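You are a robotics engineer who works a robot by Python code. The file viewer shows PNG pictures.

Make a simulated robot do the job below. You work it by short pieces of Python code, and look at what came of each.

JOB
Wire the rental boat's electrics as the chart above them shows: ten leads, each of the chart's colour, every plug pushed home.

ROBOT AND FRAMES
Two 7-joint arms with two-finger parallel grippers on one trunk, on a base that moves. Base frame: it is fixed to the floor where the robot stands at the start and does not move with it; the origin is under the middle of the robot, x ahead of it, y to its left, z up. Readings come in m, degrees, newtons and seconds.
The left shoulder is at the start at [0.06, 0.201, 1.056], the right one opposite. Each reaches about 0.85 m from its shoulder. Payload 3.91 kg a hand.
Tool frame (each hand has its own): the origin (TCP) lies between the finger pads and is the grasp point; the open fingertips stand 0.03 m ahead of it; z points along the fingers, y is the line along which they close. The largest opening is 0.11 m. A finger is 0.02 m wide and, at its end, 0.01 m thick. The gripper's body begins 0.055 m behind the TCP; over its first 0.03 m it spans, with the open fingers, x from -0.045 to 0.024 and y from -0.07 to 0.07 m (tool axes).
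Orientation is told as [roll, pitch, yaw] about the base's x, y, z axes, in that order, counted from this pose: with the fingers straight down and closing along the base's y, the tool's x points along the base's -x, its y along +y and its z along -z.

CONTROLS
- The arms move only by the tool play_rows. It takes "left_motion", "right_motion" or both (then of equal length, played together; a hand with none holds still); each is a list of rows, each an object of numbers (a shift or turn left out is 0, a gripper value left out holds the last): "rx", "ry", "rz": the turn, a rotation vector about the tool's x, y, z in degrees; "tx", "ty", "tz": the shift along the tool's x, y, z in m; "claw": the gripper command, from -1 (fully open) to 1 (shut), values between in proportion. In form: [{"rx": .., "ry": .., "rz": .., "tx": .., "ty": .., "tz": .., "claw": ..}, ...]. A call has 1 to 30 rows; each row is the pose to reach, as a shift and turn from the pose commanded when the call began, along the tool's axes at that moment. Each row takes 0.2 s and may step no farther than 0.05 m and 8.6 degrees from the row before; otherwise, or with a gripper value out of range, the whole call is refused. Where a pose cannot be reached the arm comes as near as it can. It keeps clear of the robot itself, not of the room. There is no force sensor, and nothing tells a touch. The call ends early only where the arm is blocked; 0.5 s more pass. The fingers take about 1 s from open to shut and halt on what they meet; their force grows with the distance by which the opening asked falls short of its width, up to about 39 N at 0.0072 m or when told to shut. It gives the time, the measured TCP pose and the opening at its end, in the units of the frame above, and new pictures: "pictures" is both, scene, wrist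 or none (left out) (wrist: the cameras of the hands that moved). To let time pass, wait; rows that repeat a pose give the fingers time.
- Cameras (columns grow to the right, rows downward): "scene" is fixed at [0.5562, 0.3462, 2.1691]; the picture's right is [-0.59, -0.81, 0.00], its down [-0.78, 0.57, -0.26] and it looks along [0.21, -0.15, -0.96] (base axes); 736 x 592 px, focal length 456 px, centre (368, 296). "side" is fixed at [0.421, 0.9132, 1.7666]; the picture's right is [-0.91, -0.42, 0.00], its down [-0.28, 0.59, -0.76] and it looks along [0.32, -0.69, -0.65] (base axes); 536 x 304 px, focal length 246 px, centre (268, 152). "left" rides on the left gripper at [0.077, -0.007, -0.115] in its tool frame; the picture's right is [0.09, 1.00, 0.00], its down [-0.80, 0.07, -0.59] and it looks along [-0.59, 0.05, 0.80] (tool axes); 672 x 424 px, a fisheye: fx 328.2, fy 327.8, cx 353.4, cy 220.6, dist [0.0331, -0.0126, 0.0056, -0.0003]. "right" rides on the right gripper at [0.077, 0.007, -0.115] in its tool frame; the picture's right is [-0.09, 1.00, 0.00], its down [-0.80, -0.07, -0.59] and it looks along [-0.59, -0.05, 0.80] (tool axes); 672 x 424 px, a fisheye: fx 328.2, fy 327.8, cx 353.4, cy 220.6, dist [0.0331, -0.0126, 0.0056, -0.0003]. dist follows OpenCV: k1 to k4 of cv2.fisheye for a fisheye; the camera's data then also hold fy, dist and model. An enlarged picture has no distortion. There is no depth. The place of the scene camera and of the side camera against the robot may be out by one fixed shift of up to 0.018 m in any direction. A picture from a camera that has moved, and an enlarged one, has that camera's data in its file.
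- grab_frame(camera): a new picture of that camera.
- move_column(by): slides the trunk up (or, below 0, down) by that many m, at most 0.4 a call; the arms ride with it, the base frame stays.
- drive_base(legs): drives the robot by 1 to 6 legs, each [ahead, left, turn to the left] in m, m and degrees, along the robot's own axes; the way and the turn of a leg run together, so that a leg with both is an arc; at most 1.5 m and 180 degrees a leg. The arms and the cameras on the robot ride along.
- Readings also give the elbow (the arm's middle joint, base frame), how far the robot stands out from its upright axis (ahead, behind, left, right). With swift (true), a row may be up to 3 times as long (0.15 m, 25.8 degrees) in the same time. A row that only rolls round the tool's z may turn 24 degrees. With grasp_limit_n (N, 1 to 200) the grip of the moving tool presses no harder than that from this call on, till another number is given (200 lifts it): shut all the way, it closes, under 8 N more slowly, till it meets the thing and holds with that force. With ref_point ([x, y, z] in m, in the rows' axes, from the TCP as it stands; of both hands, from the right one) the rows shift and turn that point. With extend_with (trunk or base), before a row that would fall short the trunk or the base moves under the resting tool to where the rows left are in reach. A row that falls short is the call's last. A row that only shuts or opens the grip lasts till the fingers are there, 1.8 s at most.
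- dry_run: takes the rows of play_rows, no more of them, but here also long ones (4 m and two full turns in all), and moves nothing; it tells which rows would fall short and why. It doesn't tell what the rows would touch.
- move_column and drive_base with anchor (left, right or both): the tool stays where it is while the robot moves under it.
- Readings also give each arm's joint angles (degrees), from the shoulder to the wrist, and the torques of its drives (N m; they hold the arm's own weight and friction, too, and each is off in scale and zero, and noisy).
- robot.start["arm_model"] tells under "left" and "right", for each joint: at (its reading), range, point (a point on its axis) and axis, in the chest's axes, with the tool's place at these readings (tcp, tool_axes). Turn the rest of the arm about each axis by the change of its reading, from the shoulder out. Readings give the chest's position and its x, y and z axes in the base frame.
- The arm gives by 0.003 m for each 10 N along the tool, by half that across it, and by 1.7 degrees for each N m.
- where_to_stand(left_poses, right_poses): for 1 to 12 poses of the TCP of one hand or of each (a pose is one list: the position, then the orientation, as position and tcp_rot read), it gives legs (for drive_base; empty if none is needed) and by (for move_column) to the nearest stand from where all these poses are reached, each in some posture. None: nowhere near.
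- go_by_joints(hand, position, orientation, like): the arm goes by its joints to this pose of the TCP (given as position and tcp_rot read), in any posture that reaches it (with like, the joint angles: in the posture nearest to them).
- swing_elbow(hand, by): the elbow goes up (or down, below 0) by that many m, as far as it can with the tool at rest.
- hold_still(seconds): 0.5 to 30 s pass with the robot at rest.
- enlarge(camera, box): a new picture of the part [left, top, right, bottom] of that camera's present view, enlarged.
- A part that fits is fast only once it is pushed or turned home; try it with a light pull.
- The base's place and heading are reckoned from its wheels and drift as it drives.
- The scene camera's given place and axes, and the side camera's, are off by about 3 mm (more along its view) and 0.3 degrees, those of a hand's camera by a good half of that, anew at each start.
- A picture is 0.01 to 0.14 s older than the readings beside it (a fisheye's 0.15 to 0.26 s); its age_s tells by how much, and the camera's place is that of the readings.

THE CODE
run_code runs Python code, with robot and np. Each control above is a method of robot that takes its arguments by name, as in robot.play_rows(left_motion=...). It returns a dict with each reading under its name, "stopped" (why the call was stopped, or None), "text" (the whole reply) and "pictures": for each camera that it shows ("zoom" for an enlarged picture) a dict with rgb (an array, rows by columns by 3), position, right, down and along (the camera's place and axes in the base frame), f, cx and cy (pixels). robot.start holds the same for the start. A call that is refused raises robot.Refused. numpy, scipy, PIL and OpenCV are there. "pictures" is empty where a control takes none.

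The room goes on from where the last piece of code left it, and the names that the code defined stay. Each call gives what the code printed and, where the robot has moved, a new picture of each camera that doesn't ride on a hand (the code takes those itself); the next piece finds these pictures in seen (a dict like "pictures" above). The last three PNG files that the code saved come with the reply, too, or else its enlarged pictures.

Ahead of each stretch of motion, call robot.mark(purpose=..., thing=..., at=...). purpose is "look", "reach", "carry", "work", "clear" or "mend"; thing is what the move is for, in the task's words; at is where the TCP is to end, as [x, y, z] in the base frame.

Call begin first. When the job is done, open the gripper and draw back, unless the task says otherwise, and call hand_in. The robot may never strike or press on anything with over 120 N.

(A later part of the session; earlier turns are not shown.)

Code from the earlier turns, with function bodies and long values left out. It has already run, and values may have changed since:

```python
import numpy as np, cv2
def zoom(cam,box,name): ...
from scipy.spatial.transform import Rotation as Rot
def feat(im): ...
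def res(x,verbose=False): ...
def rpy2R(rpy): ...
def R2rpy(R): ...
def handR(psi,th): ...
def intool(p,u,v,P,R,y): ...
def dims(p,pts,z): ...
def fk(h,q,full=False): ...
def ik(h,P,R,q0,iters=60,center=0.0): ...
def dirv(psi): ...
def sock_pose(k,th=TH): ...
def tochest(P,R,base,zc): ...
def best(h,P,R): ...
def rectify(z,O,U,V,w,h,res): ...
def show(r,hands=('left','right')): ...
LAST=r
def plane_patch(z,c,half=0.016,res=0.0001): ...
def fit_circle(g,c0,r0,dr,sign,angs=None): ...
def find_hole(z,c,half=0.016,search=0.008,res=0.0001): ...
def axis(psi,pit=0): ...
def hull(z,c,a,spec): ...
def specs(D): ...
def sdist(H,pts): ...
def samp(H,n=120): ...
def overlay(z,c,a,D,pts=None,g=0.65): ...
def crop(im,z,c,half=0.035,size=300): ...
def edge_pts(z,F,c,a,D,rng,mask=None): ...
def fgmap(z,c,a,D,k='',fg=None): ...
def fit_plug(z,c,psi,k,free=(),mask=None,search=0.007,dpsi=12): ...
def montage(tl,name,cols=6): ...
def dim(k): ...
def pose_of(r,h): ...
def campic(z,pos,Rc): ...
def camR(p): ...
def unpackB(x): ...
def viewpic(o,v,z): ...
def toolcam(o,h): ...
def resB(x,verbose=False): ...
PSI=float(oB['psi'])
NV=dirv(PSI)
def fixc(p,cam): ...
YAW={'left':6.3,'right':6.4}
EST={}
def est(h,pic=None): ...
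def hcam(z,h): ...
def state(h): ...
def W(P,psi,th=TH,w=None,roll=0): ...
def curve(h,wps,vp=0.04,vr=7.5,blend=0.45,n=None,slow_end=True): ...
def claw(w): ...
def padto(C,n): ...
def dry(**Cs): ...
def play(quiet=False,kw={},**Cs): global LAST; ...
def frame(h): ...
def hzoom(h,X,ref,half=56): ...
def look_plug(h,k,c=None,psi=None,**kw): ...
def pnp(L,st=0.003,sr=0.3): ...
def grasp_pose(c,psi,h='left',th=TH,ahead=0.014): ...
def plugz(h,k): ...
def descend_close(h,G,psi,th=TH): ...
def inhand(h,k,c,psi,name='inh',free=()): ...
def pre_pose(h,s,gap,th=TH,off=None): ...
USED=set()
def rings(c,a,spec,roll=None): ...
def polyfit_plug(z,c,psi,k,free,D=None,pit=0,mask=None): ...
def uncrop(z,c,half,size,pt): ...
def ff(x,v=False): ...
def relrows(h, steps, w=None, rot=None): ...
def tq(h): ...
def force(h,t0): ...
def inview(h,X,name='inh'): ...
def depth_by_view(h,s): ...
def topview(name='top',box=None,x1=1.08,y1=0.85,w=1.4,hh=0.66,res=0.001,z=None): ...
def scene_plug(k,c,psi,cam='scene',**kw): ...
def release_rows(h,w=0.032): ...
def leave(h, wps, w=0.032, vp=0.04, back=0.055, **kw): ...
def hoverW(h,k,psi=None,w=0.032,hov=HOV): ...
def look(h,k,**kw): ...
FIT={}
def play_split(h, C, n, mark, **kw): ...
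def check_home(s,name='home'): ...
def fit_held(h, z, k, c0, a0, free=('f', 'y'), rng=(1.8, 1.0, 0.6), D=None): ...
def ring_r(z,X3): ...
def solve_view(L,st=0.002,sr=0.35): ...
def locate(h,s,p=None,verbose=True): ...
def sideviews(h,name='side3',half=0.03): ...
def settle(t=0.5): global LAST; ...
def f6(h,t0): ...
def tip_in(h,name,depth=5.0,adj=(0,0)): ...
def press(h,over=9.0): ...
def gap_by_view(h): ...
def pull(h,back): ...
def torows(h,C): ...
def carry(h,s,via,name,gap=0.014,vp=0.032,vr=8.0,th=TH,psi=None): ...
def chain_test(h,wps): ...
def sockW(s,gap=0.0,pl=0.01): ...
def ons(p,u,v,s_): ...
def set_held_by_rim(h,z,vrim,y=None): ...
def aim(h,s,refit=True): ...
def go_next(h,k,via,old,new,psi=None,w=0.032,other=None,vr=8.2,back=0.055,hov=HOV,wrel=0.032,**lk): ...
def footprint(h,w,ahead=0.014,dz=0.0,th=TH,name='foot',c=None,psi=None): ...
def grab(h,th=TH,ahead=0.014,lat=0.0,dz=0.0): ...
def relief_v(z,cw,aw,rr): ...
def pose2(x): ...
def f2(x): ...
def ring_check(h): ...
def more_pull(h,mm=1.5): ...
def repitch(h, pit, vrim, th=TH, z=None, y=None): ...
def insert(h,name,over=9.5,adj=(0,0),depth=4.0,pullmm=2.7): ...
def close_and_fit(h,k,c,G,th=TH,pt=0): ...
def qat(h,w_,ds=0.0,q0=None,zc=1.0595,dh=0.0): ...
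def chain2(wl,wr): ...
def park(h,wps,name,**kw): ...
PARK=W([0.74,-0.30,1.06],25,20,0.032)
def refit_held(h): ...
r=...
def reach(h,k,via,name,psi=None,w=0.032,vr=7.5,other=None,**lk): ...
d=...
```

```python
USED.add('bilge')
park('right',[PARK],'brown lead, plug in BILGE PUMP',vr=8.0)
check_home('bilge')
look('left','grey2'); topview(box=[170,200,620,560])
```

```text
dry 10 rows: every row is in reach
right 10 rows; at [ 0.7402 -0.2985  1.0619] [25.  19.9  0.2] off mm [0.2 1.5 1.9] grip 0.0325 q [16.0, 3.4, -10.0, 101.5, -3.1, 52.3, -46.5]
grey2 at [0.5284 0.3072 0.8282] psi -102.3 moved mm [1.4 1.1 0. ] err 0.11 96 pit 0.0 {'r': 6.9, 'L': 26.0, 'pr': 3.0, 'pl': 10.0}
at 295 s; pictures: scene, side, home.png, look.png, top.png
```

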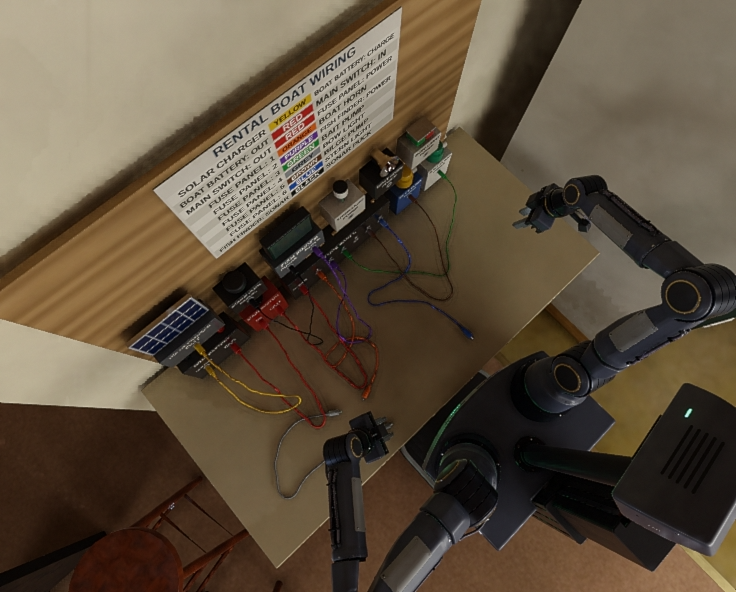

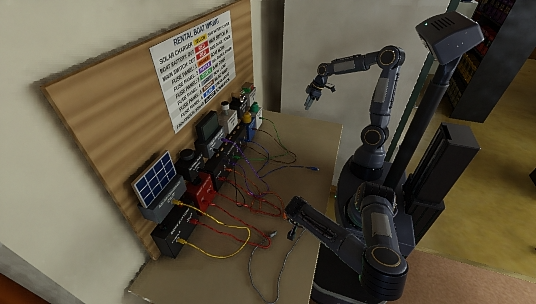

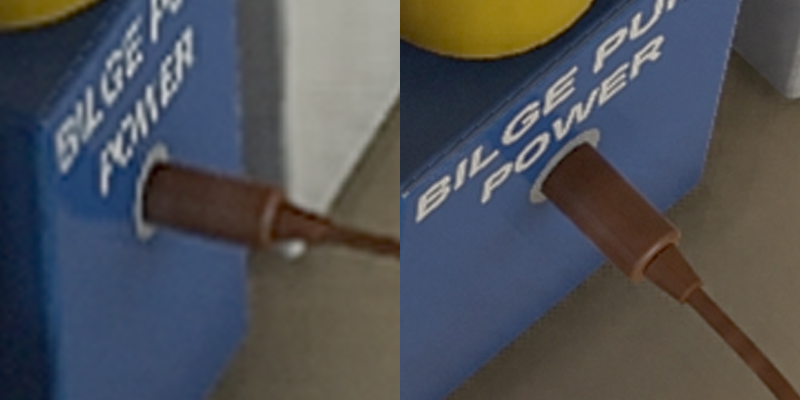

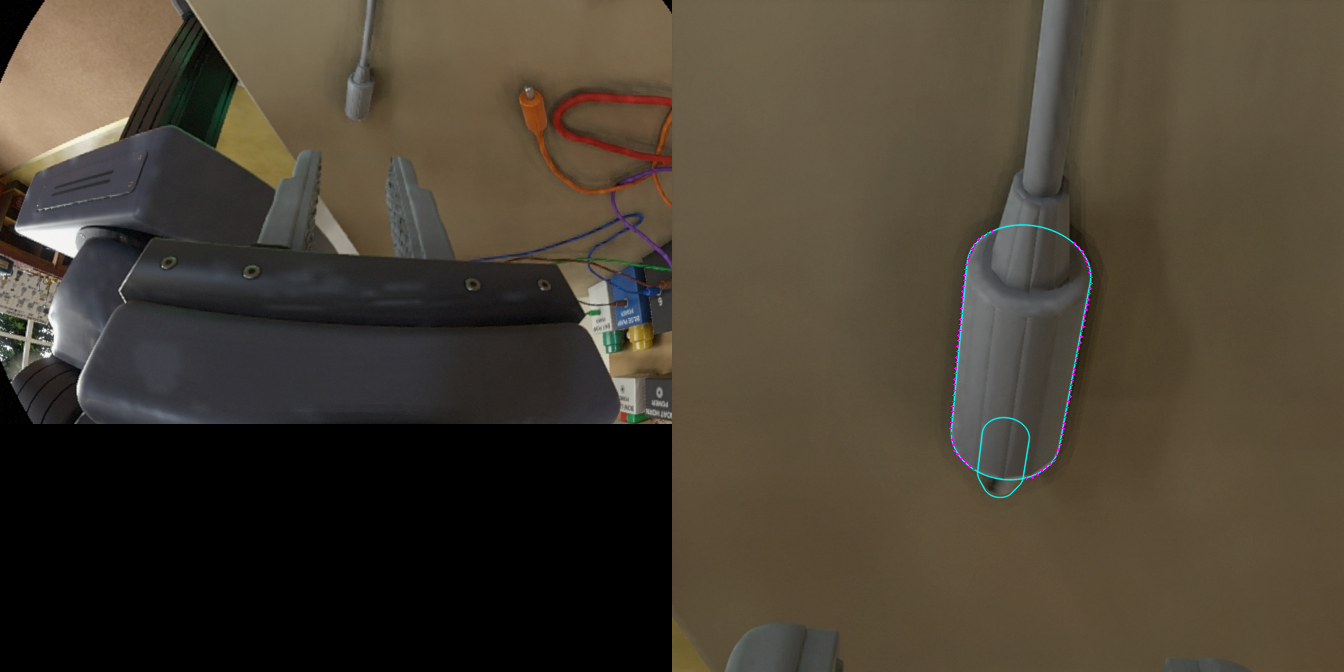

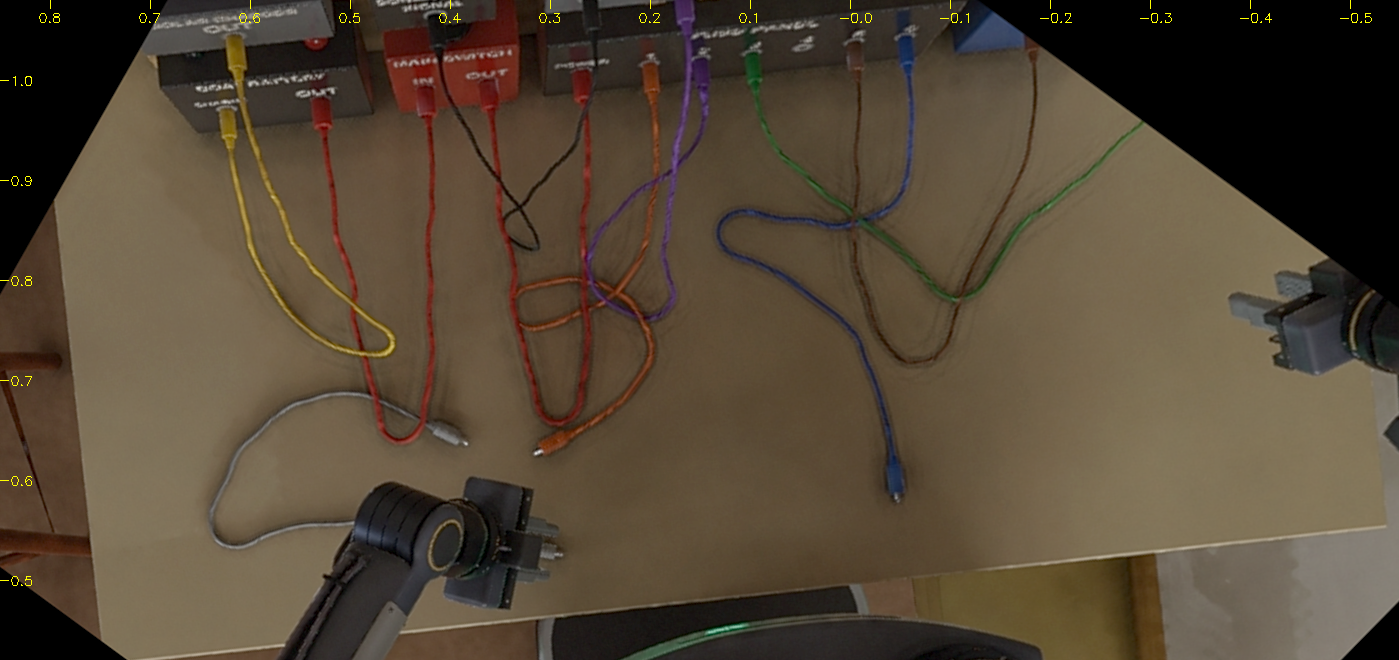

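```python
robot.mark(purpose='reach',thing='grey lead, first plug',at=[float(v) for v in grasp_pose(FIT['left']['c'],FIT['left']['psi'],'left')])
g=grab('left')
```

```text
left 6 rows; at [0.53   0.3184 0.8522] [-102.3   29.7   -0.5] off mm [-1.3 -2.4  0.1] grip 0.0118 q [83.1, 54.9, 71.0, 127.7, -55.5, 60.4, -82.4]
held grey2 fwd/y/up mm [ 11.73   0.06 -23.45] err 0.18 | by size: dfwd,dy,dup [ 2.43  0.12 -1.5 ] 0.13
at 297 s; pictures: scene, side, held.png
```

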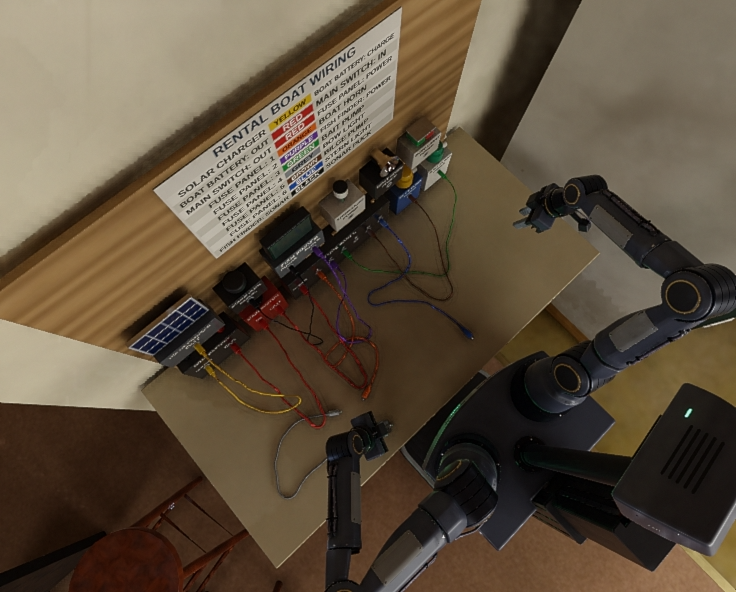

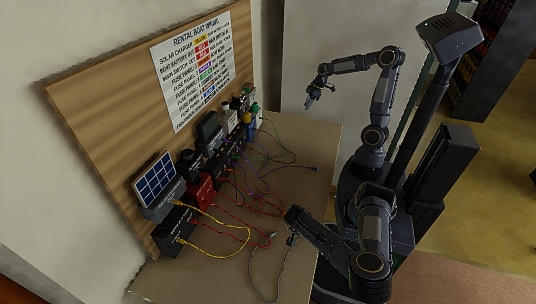

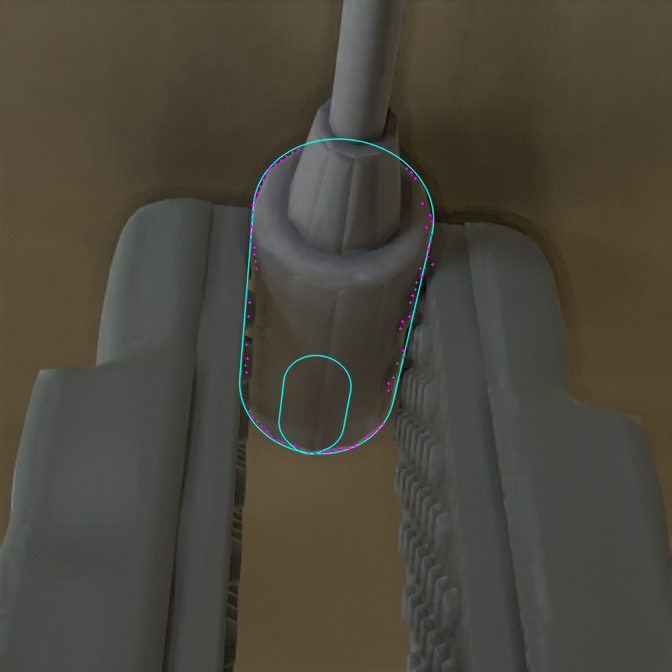

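```python
P,R=EST['left']
C=curve('left',[W([0.535,0.315,0.98],-97),W([0.55,0.26,1.22],-68,46),W([0.52,0.10,1.37],-62,56)],vp=0.032,vr=7)
if 'every row' in dry(left=C)['text']:
    robot.mark(purpose='carry',thing='grey lead, first plug to FUSE PANEL 4',at=[float(v) for v in pre_pose('left','f4',0.014)])
    play(left=C); topview(box=[170,200,620,560]); zoom('side',[210,150,360,300],'sz')
```

```text
dry 20 rows: every row is in reach
left 20 rows; at [0.52   0.1033 1.3718] [-62.   56.1   0.4] off mm [0.  3.3 1.8] grip 0.0118 q [64.7, 25.5, 145.5, 94.0, -27.3, 70.8, 7.4]
at 303 s; pictures: scene, side, top.png, sz.png
```

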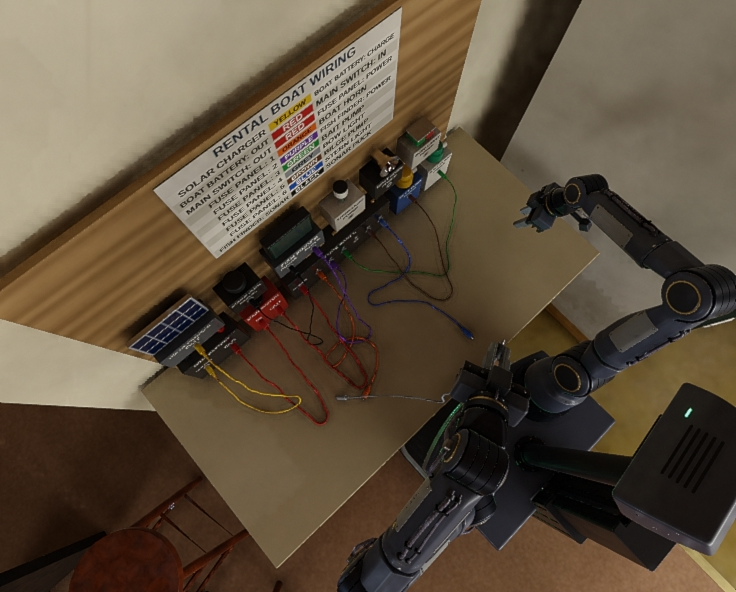

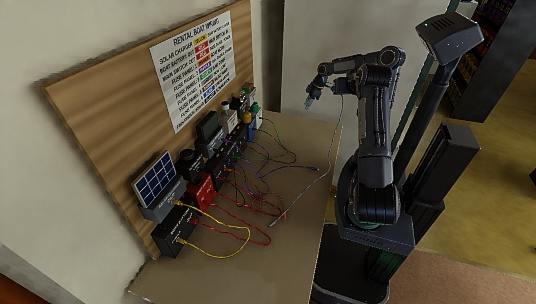

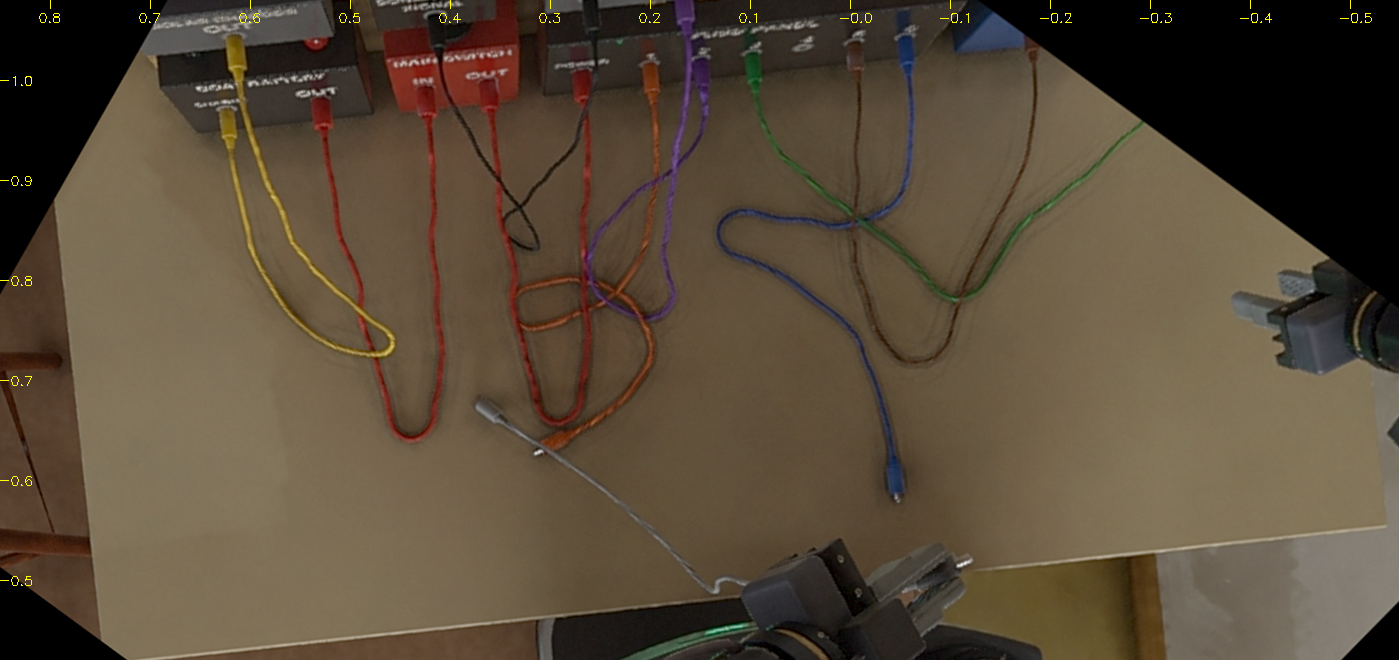

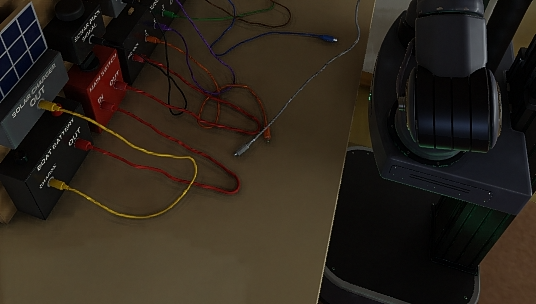

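```python
Q=pre_pose('left','f4',0.014)
C=curve('left',[W([0.55,-0.09,1.43],-60,58),W([0.78,0.0,1.27],-24,46),W(Q-0.085*NV+[0,-0.003,0.05],PSI-3,32),W(Q,PSI)],vp=0.036,vr=7,blend=0.25)
ext=np.array([C[-1]+np.r_[NV*t_,0,0,0,0] for t_ in (0.02,0.04)])
print(len(C)); r_=dry(left=np.vstack([C,ext])[:30]); print(C[:,:5].round(3))
```

```text
26
dry 28 rows: every row is in reach
[[  0.523   0.085   1.377 -61.808  56.283]
 [  0.528   0.051   1.388 -61.458  56.615]
 [  0.533   0.017   1.398 -61.108  56.948]
 [  0.539  -0.017   1.408 -60.758  57.28 ]
 [  0.545  -0.051   1.418 -60.304  57.581]
 [  0.568  -0.074   1.414 -57.085  56.914]
 [  0.598  -0.071   1.396 -52.433  55.473]
 [  0.626  -0.06    1.377 -48.045  54.015]
 [  0.654  -0.049   1.357 -43.676  52.559]
 [  0.682  -0.038   1.338 -39.307  51.102]
 [  0.71   -0.027   1.319 -34.938  49.646]
 [  0.738  -0.017   1.298 -30.591  48.173]
 [  0.762  -0.007   1.274 -26.424  46.624]
 [  0.781   0.001   1.245 -22.569  45.032]
 [  0.797   0.007   1.214 -19.109  43.442]
 [  0.808   0.012   1.18  -16.033  41.884]
 [  0.818   0.017   1.146 -13.033  40.335]
 [  0.829   0.022   1.112 -10.034  38.785]
 [  0.839   0.026   1.079  -7.034  37.236]
 [  0.849   0.031   1.045  -4.035  35.686]
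 [  0.861   0.036   1.011  -1.072  34.15 ]
 [  0.874   0.041   0.979   1.73   32.678]
 [  0.896   0.045   0.951   3.88   31.48 ]
 [  0.927   0.05    0.933   4.963  30.758]
 [  0.948   0.053   0.921   5.721  30.253]
 [  0.959   0.054   0.914   6.1    30.   ]]
at 303 s; pictures: scene, side
```

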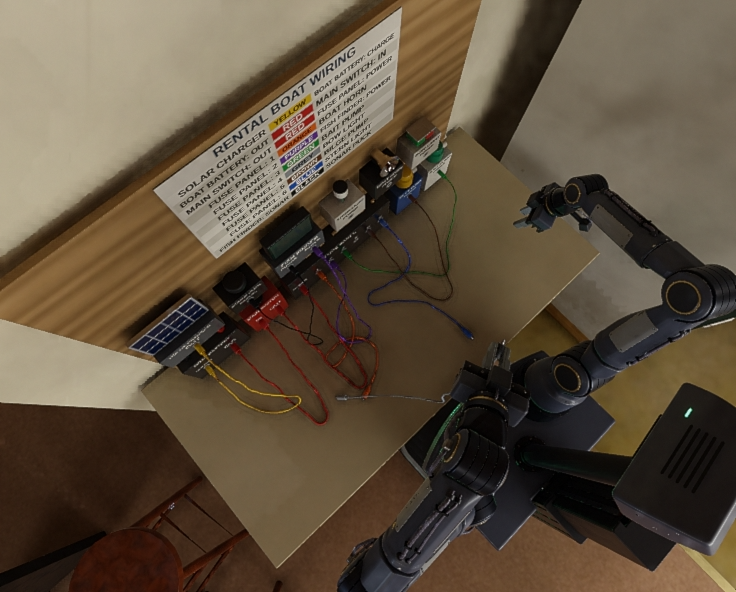

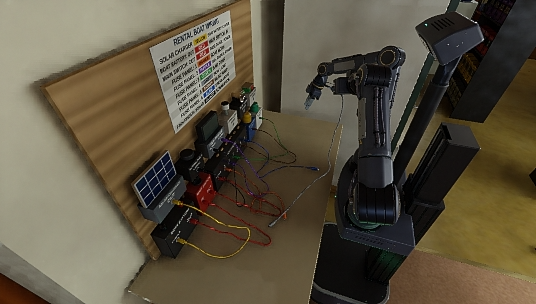

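```python
C=curve('left',[W([0.555,-0.075,1.425],-59,57.5)],vp=0.03,vr=7)
play(left=C); topview(box=[170,200,620,560]); zoom('side',[230,140,370,260],'sz')
```

```text
left 8 rows; at [ 0.5547 -0.0783  1.4248] [-59.   57.3   0.2] off mm [-0.3 -3.3 -0.2] grip 0.0118 q [65.9, -17.6, 119.0, 70.5, 15.2, 60.6, -12.5]
at 306 s; pictures: scene, side, top.png, sz.png
```

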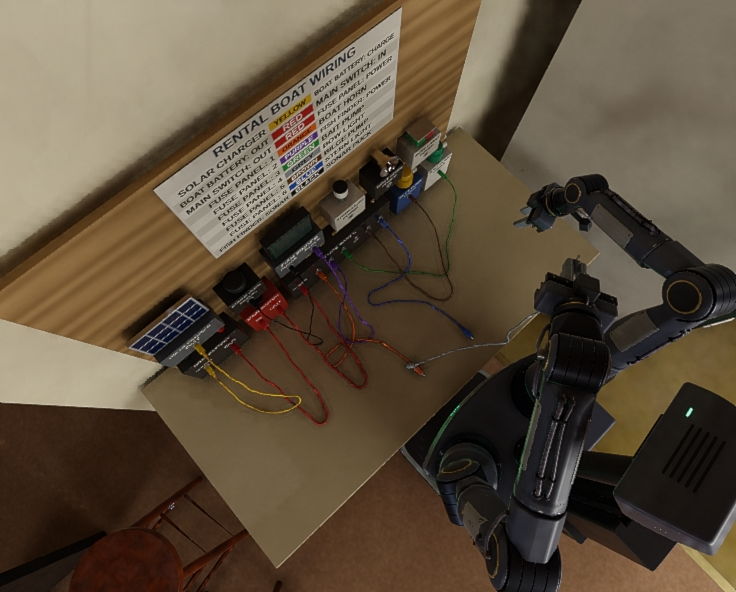

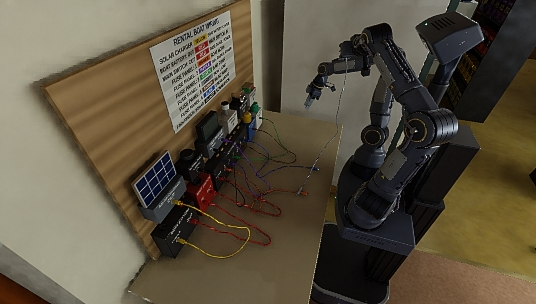

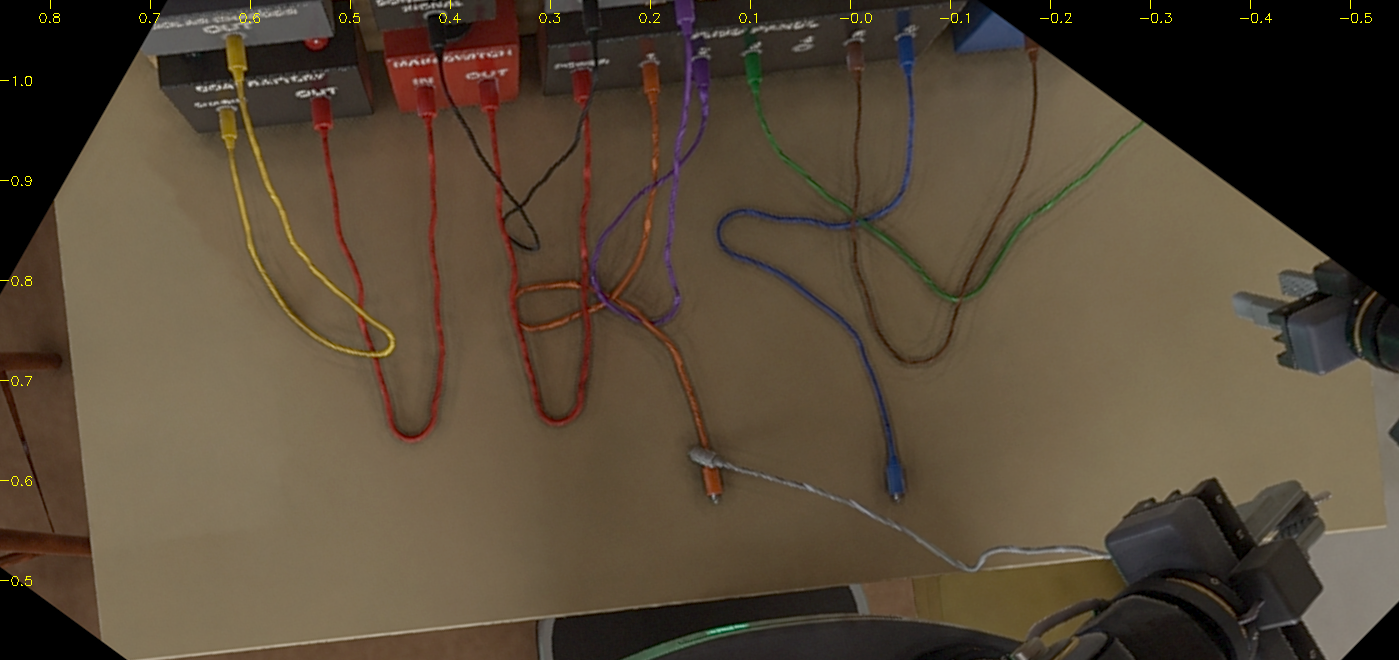

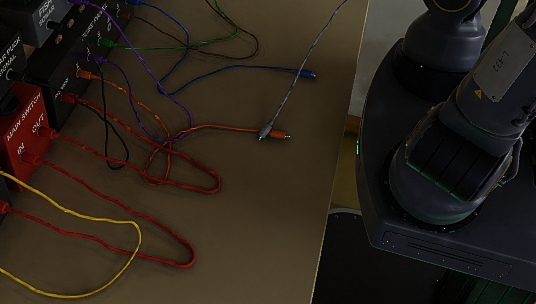

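```python
C=curve('left',[W([0.63,0.07,1.49],-52,60),W([0.645,0.06,1.56],-50,63),W([0.64,0.01,1.56],-50,63)],vp=0.022,vr=7)
Q=pre_pose('left','f4',0.014)
chain_test('left',[W([0.63,0.07,1.49],-52,60),W([0.645,0.06,1.56],-50,63),W([0.64,0.01,1.56],-50,63),W([0.66,0.0,1.44],-45,57),W([0.80,0.03,1.25],-20,45),W(Q-0.085*NV+[0,-0.003,0.05],PSI-3,32),W(Q+0.04*NV,PSI)])
if 'every row' in dry(left=C)['text']:
    play(left=C); settle(); topview(box=[170,200,620,560]); zoom('side',[250,130,370,230],'sz')
```

```text
segment ends [ 4  6  8 11 17 24 27]
dry 27 rows: left hand would fall short: row 27 (row 27: joint 1, 2 at its end (1 is at the shoulder); short by 0.039 m and 1.0 degrees; another posture of the arm reaches the last pose; with extend_with the robot looks for a place from which the rows are in reach)
dry 15 rows: every row is in reach
left 15 rows; at [0.6407 0.0111 1.5607] [-49.7  63.1  -0.5] off mm [0.7 1.1 0.7] grip 0.0118 q [103.6, -29.2, 118.1, 24.0, 38.8, 87.5, -16.1]
at 311 s; pictures: scene, side, top.png, sz.png
```

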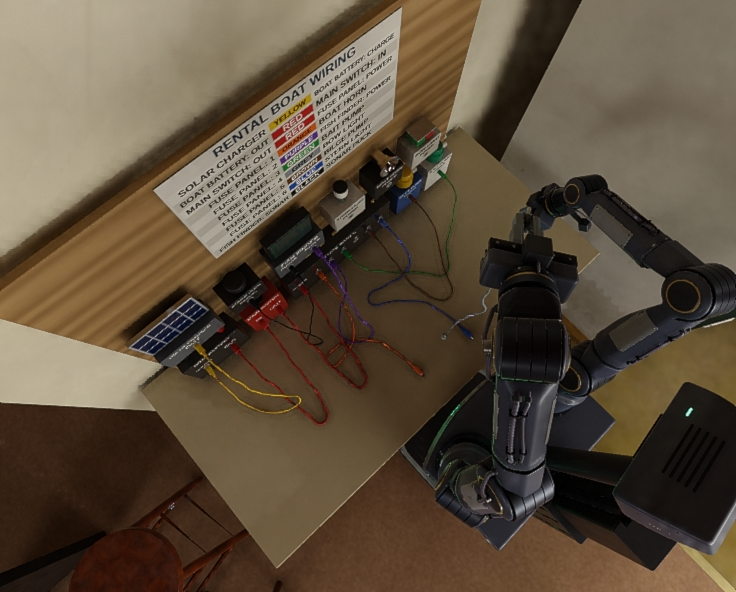

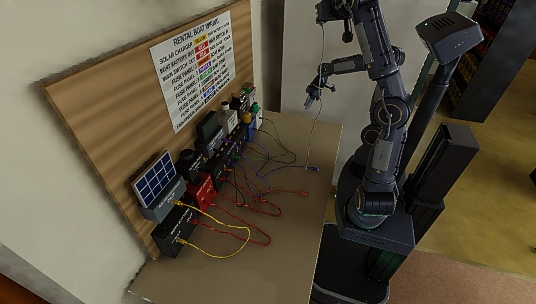

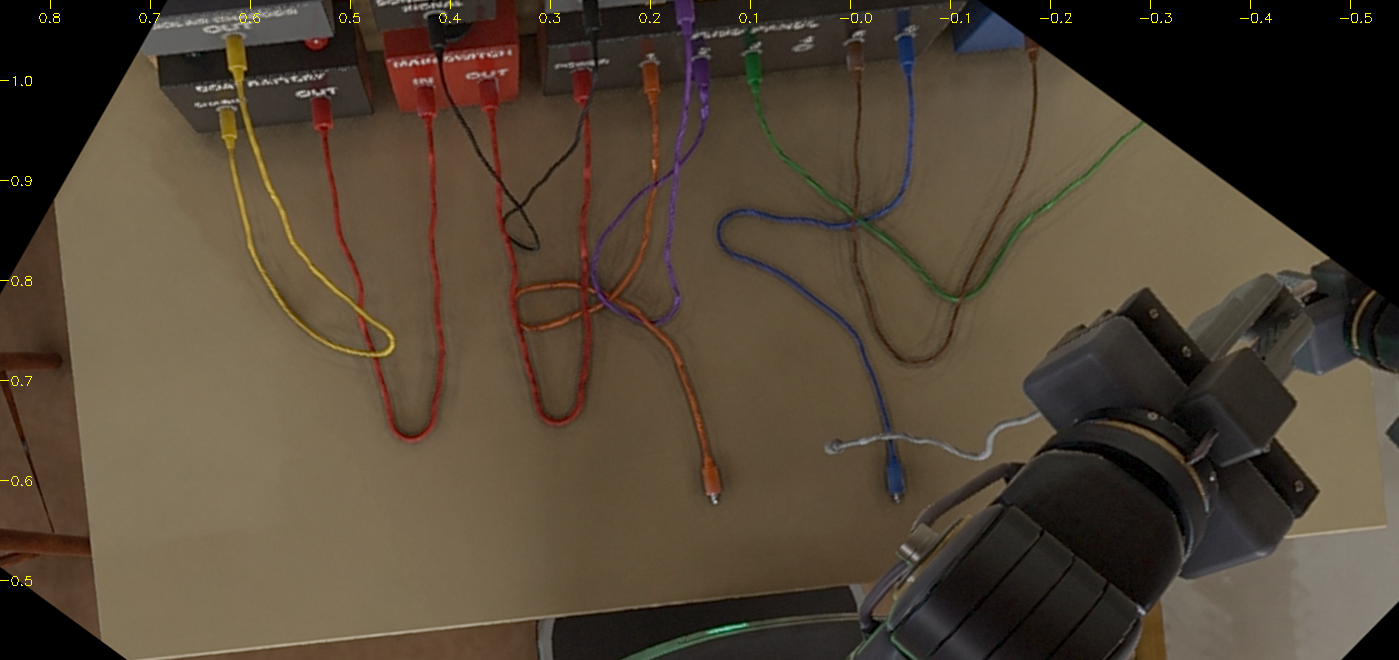

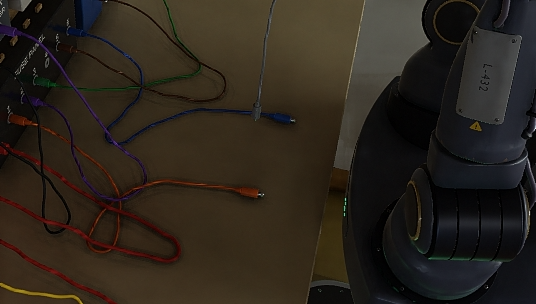

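```python
Q=pre_pose('left','f4',0.014)
def path_f4(vias,vp=0.034):
    C=curve('left',vias+[W(Q-0.085*NV+[0,0,0.05],PSI-3,32),W(Q,PSI)],vp=vp,vr=7,blend=0.4)
    ext=np.array([C[-1]+np.r_[NV*t_,0,0,0,0] for t_ in (0.03,0.06)]); return C,ext
cands={'a':[W([0.65,0.025,1.46],-47,58),W([0.78,0.05,1.22],-20,44)],
       'b':[W([0.65,0.025,1.46],-47,58),W([0.70,0.05,1.20],-25,42)],
       'c':[W([0.65,0.025,1.46],-45,58),W([0.70,0.06,1.10],-10,35)],
       'd':[W([0.65,0.025,1.46],-35,60),W([0.72,0.06,1.20],5,50)],
       'e':[W([0.65,0.025,1.46],-50,55),W([0.72,0.06,1.15],-45,30)]}
for k_,v_ in cands.items():
    C,ext=path_f4(v_); print(k_,len(C)); dry(left=np.vstack([C,ext])[:30])
```

```text
a 24
dry 26 rows: left hand would fall short: row 25, 26 (row 25: joint 1, 2 at its end (1 is at the shoulder); short by 0.031 m and 0.0 degrees; another posture of the arm reaches the last pose; with extend_with the robot looks for a place from which the rows are in reach)
b 24
dry 26 rows: left hand would fall short: row 25, 26 (row 25: joint 1, 2 at its end (1 is at the shoulder); short by 0.031 m and 0.0 degrees; another posture of the arm reaches the last pose; with extend_with the robot looks for a place from which the rows are in reach)
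c 25
dry 27 rows: left hand would fall short: row 26, 27 (row 26: joint 1, 2 at its end (1 is at the shoulder); short by 0.03 m and 0.0 degrees; another posture of the arm reaches the last pose; with extend_with the robot looks for a place from which the rows are in reach)
d 24
dry 26 rows: left hand would fall short: row 25, 26 (row 25: joint 1, 2 at its end (1 is at the shoulder); short by 0.031 m and 0.0 degrees; another posture of the arm reaches the last pose; with extend_with the robot looks for a place from which the rows are in reach)
e 24
dry 26 rows: left hand would fall short: row 25, 26 (row 25: joint 1, 2 at its end (1 is at the shoulder); short by 0.031 m and 0.0 degrees; another posture of the arm reaches the last pose; with extend_with the robot looks for a place from which the rows are in reach)
at 311 s; pictures: scene, side
```

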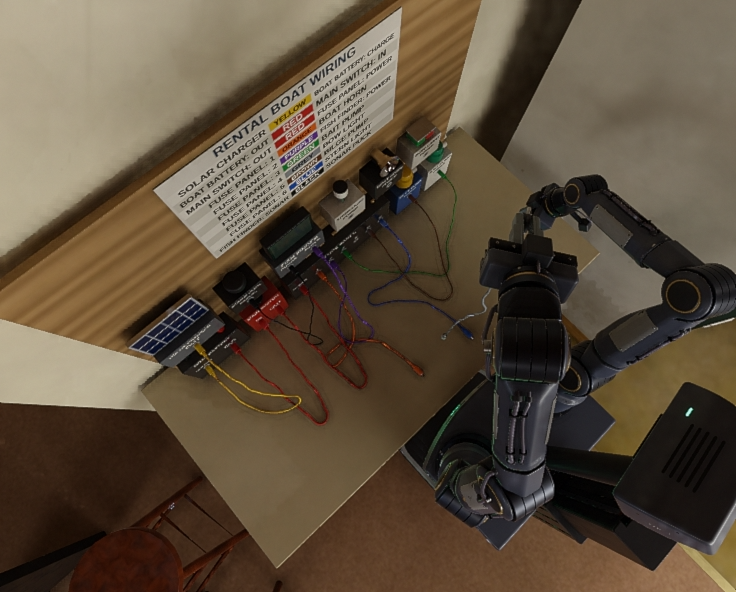

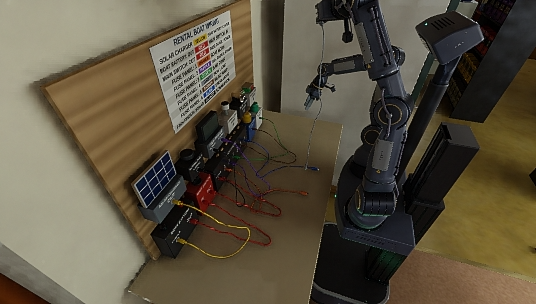

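```python
ch=np.array(LAST['chest position']); b0=np.array([ch[0],ch[1],6.4]); zc=ch[2]; print(ch)
def world(h,q):
    P_,R_,pts,_=fk(h,q,True); Rb=Rot.from_euler('z',b0[2],degrees=True).as_matrix(); o=np.array([b0[0],b0[1],zc]); return Rb@P_+o,Rb@R_,pts@Rb.T+o
def follow(h,q,C):
    out=[]
    for c in C:
        P_,R_=tochest(c[:3],handR(c[3],c[4]),b0,zc); q,e=ik(h,P_,R_,q); out.append(q)
    return np.array(out)
q0=np.array(LAST['left_joint angles']); print(world('left',q0)[0])
for A in ([0.70,0.04,1.33,-35,50],[0.68,0.05,1.25,-30,45],[0.66,0.08,1.30,-30,45]):
    C=curve('left',[W([0.645,0.025,1.47],-47,58),W(A[:3],A[3],A[4])],vp=0.02); qa=follow('left',q0,C)[-1]
    for B in ([0.80,0.045,1.08,0,34],[0.76,0.045,1.16,-8,38]):
        for seed in ([-20,30,10,90,-30,50,30],[10,10,40,90,-40,60,30],[-10,20,30,90,-40,60,40]):
            P_,R_=tochest(np.array(B[:3]),handR(B[3],B[4]),b0,zc); qb,e=ik('left',P_,R_,seed)
            T=[world('left',qa+(qb-qa)*t) for t in np.linspace(0,1,21)]; Ps=np.array([t[0] for t in T]); d=np.array(B[:3])-A[:3]; u=d/np.linalg.norm(d)
            dev=np.linalg.norm((Ps-A[:3])-np.outer((Ps-A[:3])@u,u),axis=1).max()
            print(A,qa.round(0),'->',B[:3],qb.round(0),'dev',dev.round(3),'mid',Ps[10].round(2),'elb',T[-1][2][3].round(2))
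```

```text
[0.2814 0.0476 1.0602]
[0.6391 0.011  1.5576]
[0.7, 0.04, 1.33, -35, 50] [ 76. -23. 102.  81.  19.  55. -18.] -> [0.8, 0.045, 1.08] [-41.  36.   1.  89. -47.  48.  59.] dev 0.129 mid [0.75 0.16 1.31] elb [0.47 0.24 1.36]
[0.7, 0.04, 1.33, -35, 50] [ 76. -23. 102.  81.  19.  55. -18.] -> [0.8, 0.045, 1.08] [-18.  41.  36.  89. -69.  61.  70.] dev 0.129 mid [0.73 0.17 1.3 ] elb [0.52 0.3  1.32]
[0.7, 0.04, 1.33, -35, 50] [ 76. -23. 102.  81.  19.  55. -18.] -> [0.8, 0.045, 1.08] [-26.  38.  22.  89. -61.  55.  66.] dev 0.128 mid [0.74 0.17 1.3 ] elb [0.5  0.28 1.34]
[0.7, 0.04, 1.33, -35, 50] [ 76. -23. 102.  81.  19.  55. -18.] -> [0.76, 0.045, 1.16] [-41.  25.   7.  91. -45.  52.  50.] dev 0.105 mid [0.71 0.14 1.33] elb [0.42 0.28 1.38]
[0.7, 0.04, 1.33, -35, 50] [ 76. -23. 102.  81.  19.  55. -18.] -> [0.76, 0.045, 1.16] [-16.  30.  43.  91. -63.  63.  60.] dev 0.101 mid [0.7  0.14 1.32] elb [0.47 0.33 1.35]
[0.7, 0.04, 1.33, -35, 50] [ 76. -23. 102.  81.  19.  55. -18.] -> [0.76, 0.045, 1.16] [-25.  27.  29.  91. -56.  58.  56.] dev 0.102 mid [0.71 0.14 1.32] elb [0.45 0.31 1.36]
[0.68, 0.05, 1.25, -30, 45] [ 67. -23.  97.  96.  14.  46. -12.] -> [0.8, 0.045, 1.08] [-41.  36.   1.  89. -47.  48.  59.] dev 0.104 mid [0.74 0.14 1.26] elb [0.47 0.24 1.36]
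[0.68, 0.05, 1.25, -30, 45] [ 67. -23.  97.  96.  14.  46. -12.] -> [0.8, 0.045, 1.08] [-18.  41.  36.  89. -69.  61.  70.] dev 0.099 mid [0.72 0.14 1.26] elb [0.52 0.3  1.32]
[0.68, 0.05, 1.25, -30, 45] [ 67. -23.  97.  96.  14.  46. -12.] -> [0.8, 0.045, 1.08] [-26.  38.  22.  89. -61.  55.  66.] dev 0.101 mid [0.73 0.14 1.26] elb [0.5  0.28 1.34]
[0.68, 0.05, 1.25, -30, 45] [ 67. -23.  97.  96.  14.  46. -12.] -> [0.76, 0.045, 1.16] [-41.  25.   7.  91. -45.  52.  50.] dev 0.084 mid [0.7  0.12 1.29] elb [0.42 0.28 1.38]
[0.68, 0.05, 1.25, -30, 45] [ 67. -23.  97.  96.  14.  46. -12.] -> [0.76, 0.045, 1.16] [-16.  30.  43.  91. -63.  63.  60.] dev 0.075 mid [0.69 0.12 1.28] elb [0.47 0.33 1.35]
[0.68, 0.05, 1.25, -30, 45] [ 67. -23.  97.  96.  14.  46. -12.] -> [0.76, 0.045, 1.16] [-25.  27.  29.  91. -56.  58.  56.] dev 0.078 mid [0.7  0.12 1.28] elb [0.45 0.31 1.36]
[0.66, 0.08, 1.3, -30, 45] [ 55. -18.  87.  91.   7.  56.  -8.] -> [0.8, 0.045, 1.08] [-41.  36.   1.  89. -47.  48.  59.] dev 0.089 mid [0.74 0.15 1.25] elb [0.47 0.24 1.36]
[0.66, 0.08, 1.3, -30, 45] [ 55. -18.  87.  91.   7.  56.  -8.] -> [0.8, 0.045, 1.08] [-18.  41.  36.  89. -69.  61.  70.] dev 0.088 mid [0.73 0.15 1.25] elb [0.52 0.3  1.32]
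[0.66, 0.08, 1.3, -30, 45] [ 55. -18.  87.  91.   7.  56.  -8.] -> [0.8, 0.045, 1.08] [-26.  38.  22.  89. -61.  55.  66.] dev 0.088 mid [0.74 0.15 1.25] elb [0.5  0.28 1.34]
[0.66, 0.08, 1.3, -30, 45] [ 55. -18.  87.  91.   7.  56.  -8.] -> [0.76, 0.045, 1.16] [-41.  25.   7.  91. -45.  52.  50.] dev 0.067 mid [0.71 0.13 1.28] elb [0.42 0.28 1.38]
[0.66, 0.08, 1.3, -30, 45] [ 55. -18.  87.  91.   7.  56.  -8.] -> [0.76, 0.045, 1.16] [-16.  30.  43.  91. -63.  63.  60.] dev 0.063 mid [0.7  0.13 1.27] elb [0.47 0.33 1.35]
[0.66, 0.08, 1.3, -30, 45] [ 55. -18.  87.  91.   7.  56.  -8.] -> [0.76, 0.045, 1.16] [-25.  27.  29.  91. -56.  58.  56.] dev 0.064 mid [0.7  0.13 1.28] elb [0.45 0.31 1.36]
at 311 s; pictures: none, as the robot has not moved
```

```python
C=curve('left',[W([0.632,0.025,1.505],-49,61),W([0.70,0.035,1.41],-42,54),W([0.705,0.05,1.27],-30,46)],vp=0.026,vr=7)
if 'every row' in dry(left=C)['text']:
    play(left=C); topview(box=[170,200,620,560]); zoom('side',[250,130,370,230],'sz')
```

```text
dry 14 rows: every row is in reach
left 14 rows; at [0.7059 0.0521 1.2677] [-29.9  45.8   0.2] off mm [ 0.9  2.1 -2.3] grip 0.0118 q [75.1, -23.4, 103.1, 91.3, 14.2, 47.6, -12.8]
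at 315 s; pictures: scene, side, top.png, sz.png
```

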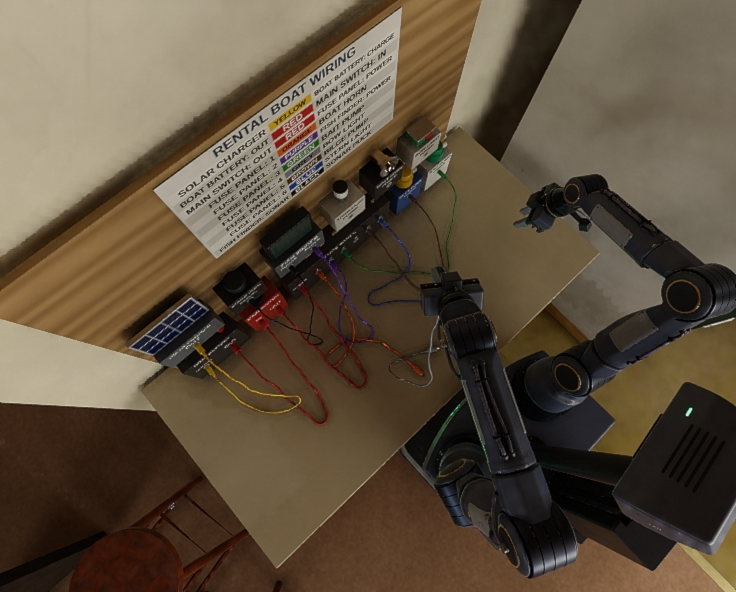

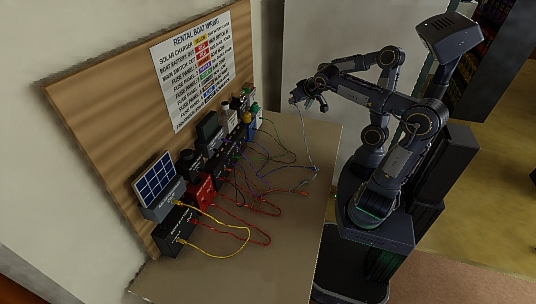

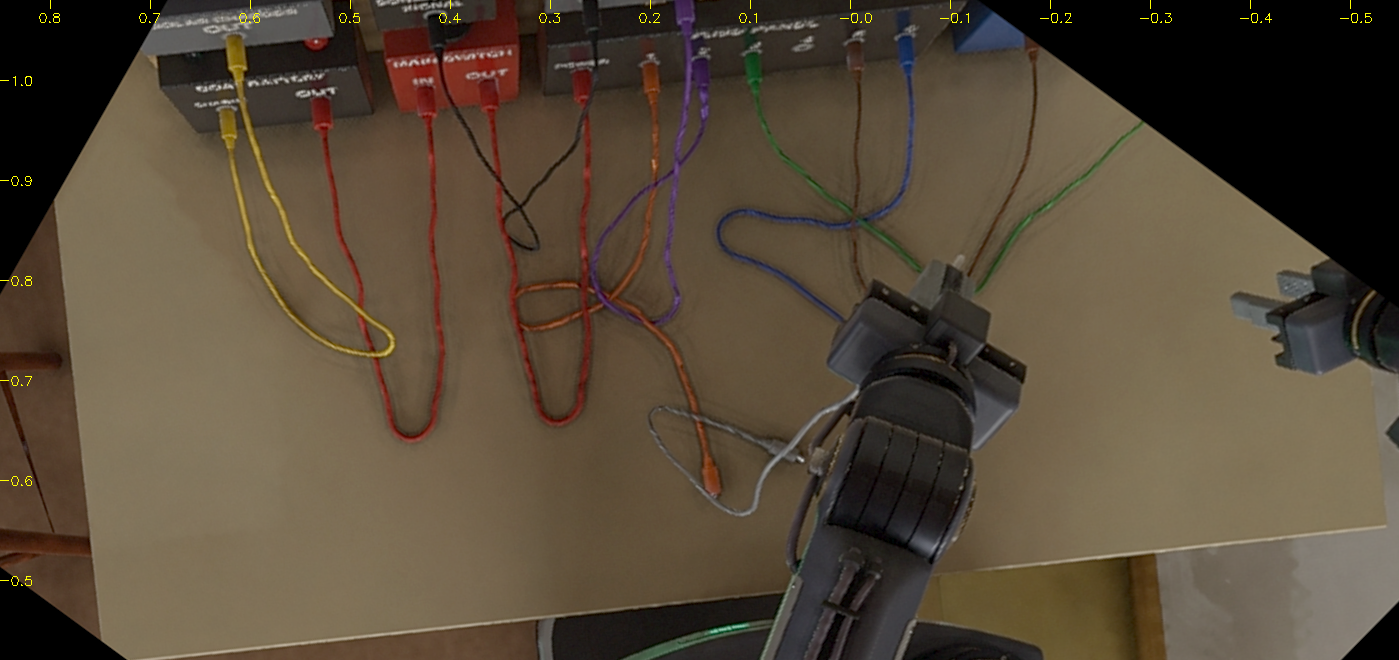

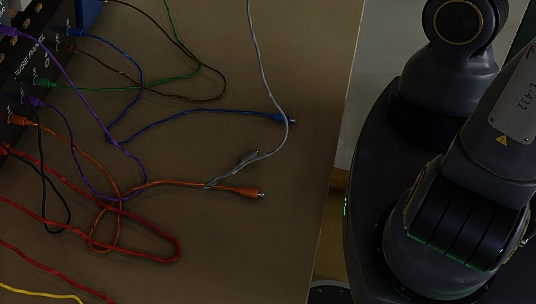

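```python
B=[0.82,0.04,1.07]
P_,R_=tochest(np.array(B),handR(0,34),b0,zc); qb,e=ik('left',P_,R_,[-26,38,22,89,-61,55,66]); print(qb.round(0),e)
robot.mark(purpose='carry',thing='grey lead, first plug to FUSE PANEL 4',at=[float(v) for v in pre_pose('left','f4',0.014)])
r=robot.go_by_joints(hand='left',position=B,orientation=[0,-34,0],like=[float(v) for v in qb]); LAST=r
for h in('left','right'): est(h)
YAW['left']=0.0
print(r['stopped'],r['left_position'],r['left_tcp_rot'],r['left_joint angles'],r['left_grip_width'])
topview(box=[170,200,620,560]); zoom('side',[230,110,350,220],'sz')
```

```text
[-26.  41.  21.  85. -61.  55.  65.] 3.607319968416443e-06
Traceback (most recent call last):
  File "code137", line 4, in <module>
    r=robot.go_by_joints(hand='left',position=B,orientation=[0,-34,0],like=[float(v) for v in qb]); LAST=r
Refused: it found no way there; nothing moved
at 316 s; pictures: scene, side
```

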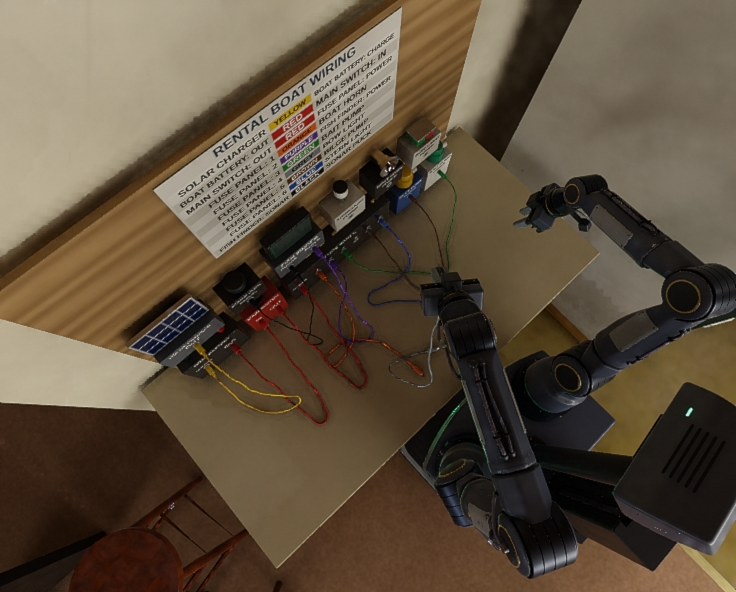

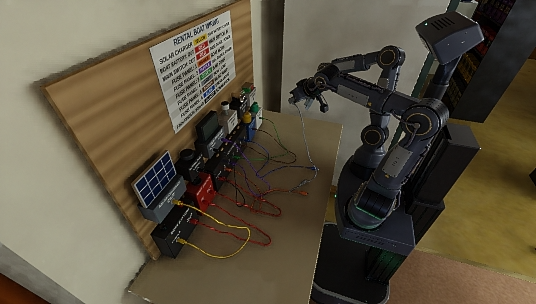

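```python
LAST=robot.hold_still(seconds=0.5)
for h in('left','right'): est(h)
print(state('left'),YAW)
q0=np.array(LAST['left_joint angles'])
cands={'a':[W([0.70,0.12,1.17],-25,40)],
       'b':[W([0.68,0.17,1.17],-25,40)],
       'c':[W([0.66,0.20,1.20],-30,42),W([0.78,0.12,1.05],-10,35)],
       'd':[W([0.68,0.10,1.15],-50,50),W([0.80,0.08,1.02],-25,40)],
       'e':[W([0.66,0.12,1.18],-45,55),W([0.80,0.08,1.02],-20,40)],
       'f':[W([0.70,0.08,1.08],-40,45)]}
for k_,v_ in cands.items():
    C,ext=path_f4(v_); qs=follow('left',q0,C); print(k_,len(C),qs[len(C)//3].round(0),qs[-1].round(0)); dry(left=np.vstack([C,ext])[:30])
```

```text
[  0.7052   0.052    1.2678 -29.9     45.7      0.1      0.    ] {'left': np.float64(-30.0), 'right': np.float64(25.0)}
a 16 [ 95. -33. 113. 104.  22.  32. -15.] [125. -80. 119.  55.  40.  43.  10.]
dry 18 rows: left hand would fall short: row 17, 18 (row 17: joint 1, 2 at its end (1 is at the shoulder); short by 0.032 m and 0.0 degrees; another posture of the arm reaches the last pose; with extend_with the robot looks for a place from which the rows are in reach)
b 17 [ 88. -22. 106. 110.  11.  33. -14.] [125. -80. 119.  55.  40.  43.  10.]
dry 19 rows: left hand would fall short: row 18, 19 (row 18: joint 1, 2 at its end (1 is at the shoulder); short by 0.03 m and 0.0 degrees; another posture of the arm reaches the last pose; with extend_with the robot looks for a place from which the rows are in reach)
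c 19 [ 86. -10. 108. 112.  -6.  34.  -6.] [125. -80. 119.  55.  40.  43.  10.]
dry 21 rows: every row is in reach
d 17 [107. -20. 126. 114.  43.  25. -61.] [125. -80. 119.  55.  40.  43.  10.]
dry 19 rows: left hand would fall short: row 18, 19 (row 18: joint 1, 2 at its end (1 is at the shoulder); short by 0.03 m and 0.0 degrees; another posture of the arm reaches the last pose; with extend_with the robot looks for a place from which the rows are in reach)
e 17 [ 15.  12.  51. 117. -42.  21.  18.] [-19.  72.  19.  54. -65.  52.  57.]
dry 19 rows: every row is in reach
f 16 [104. -23. 129. 115.  31.  20. -41.] [125. -80. 119.  55.  40.  43.  10.]
dry 18 rows: left hand would fall short: row 17, 18 (row 17: joint 1, 2 at its end (1 is at the shoulder); short by 0.032 m and 0.0 degrees; another posture of the arm reaches the last pose; with extend_with the robot looks for a place from which the rows are in reach)
at 321 s; pictures: scene, side
```

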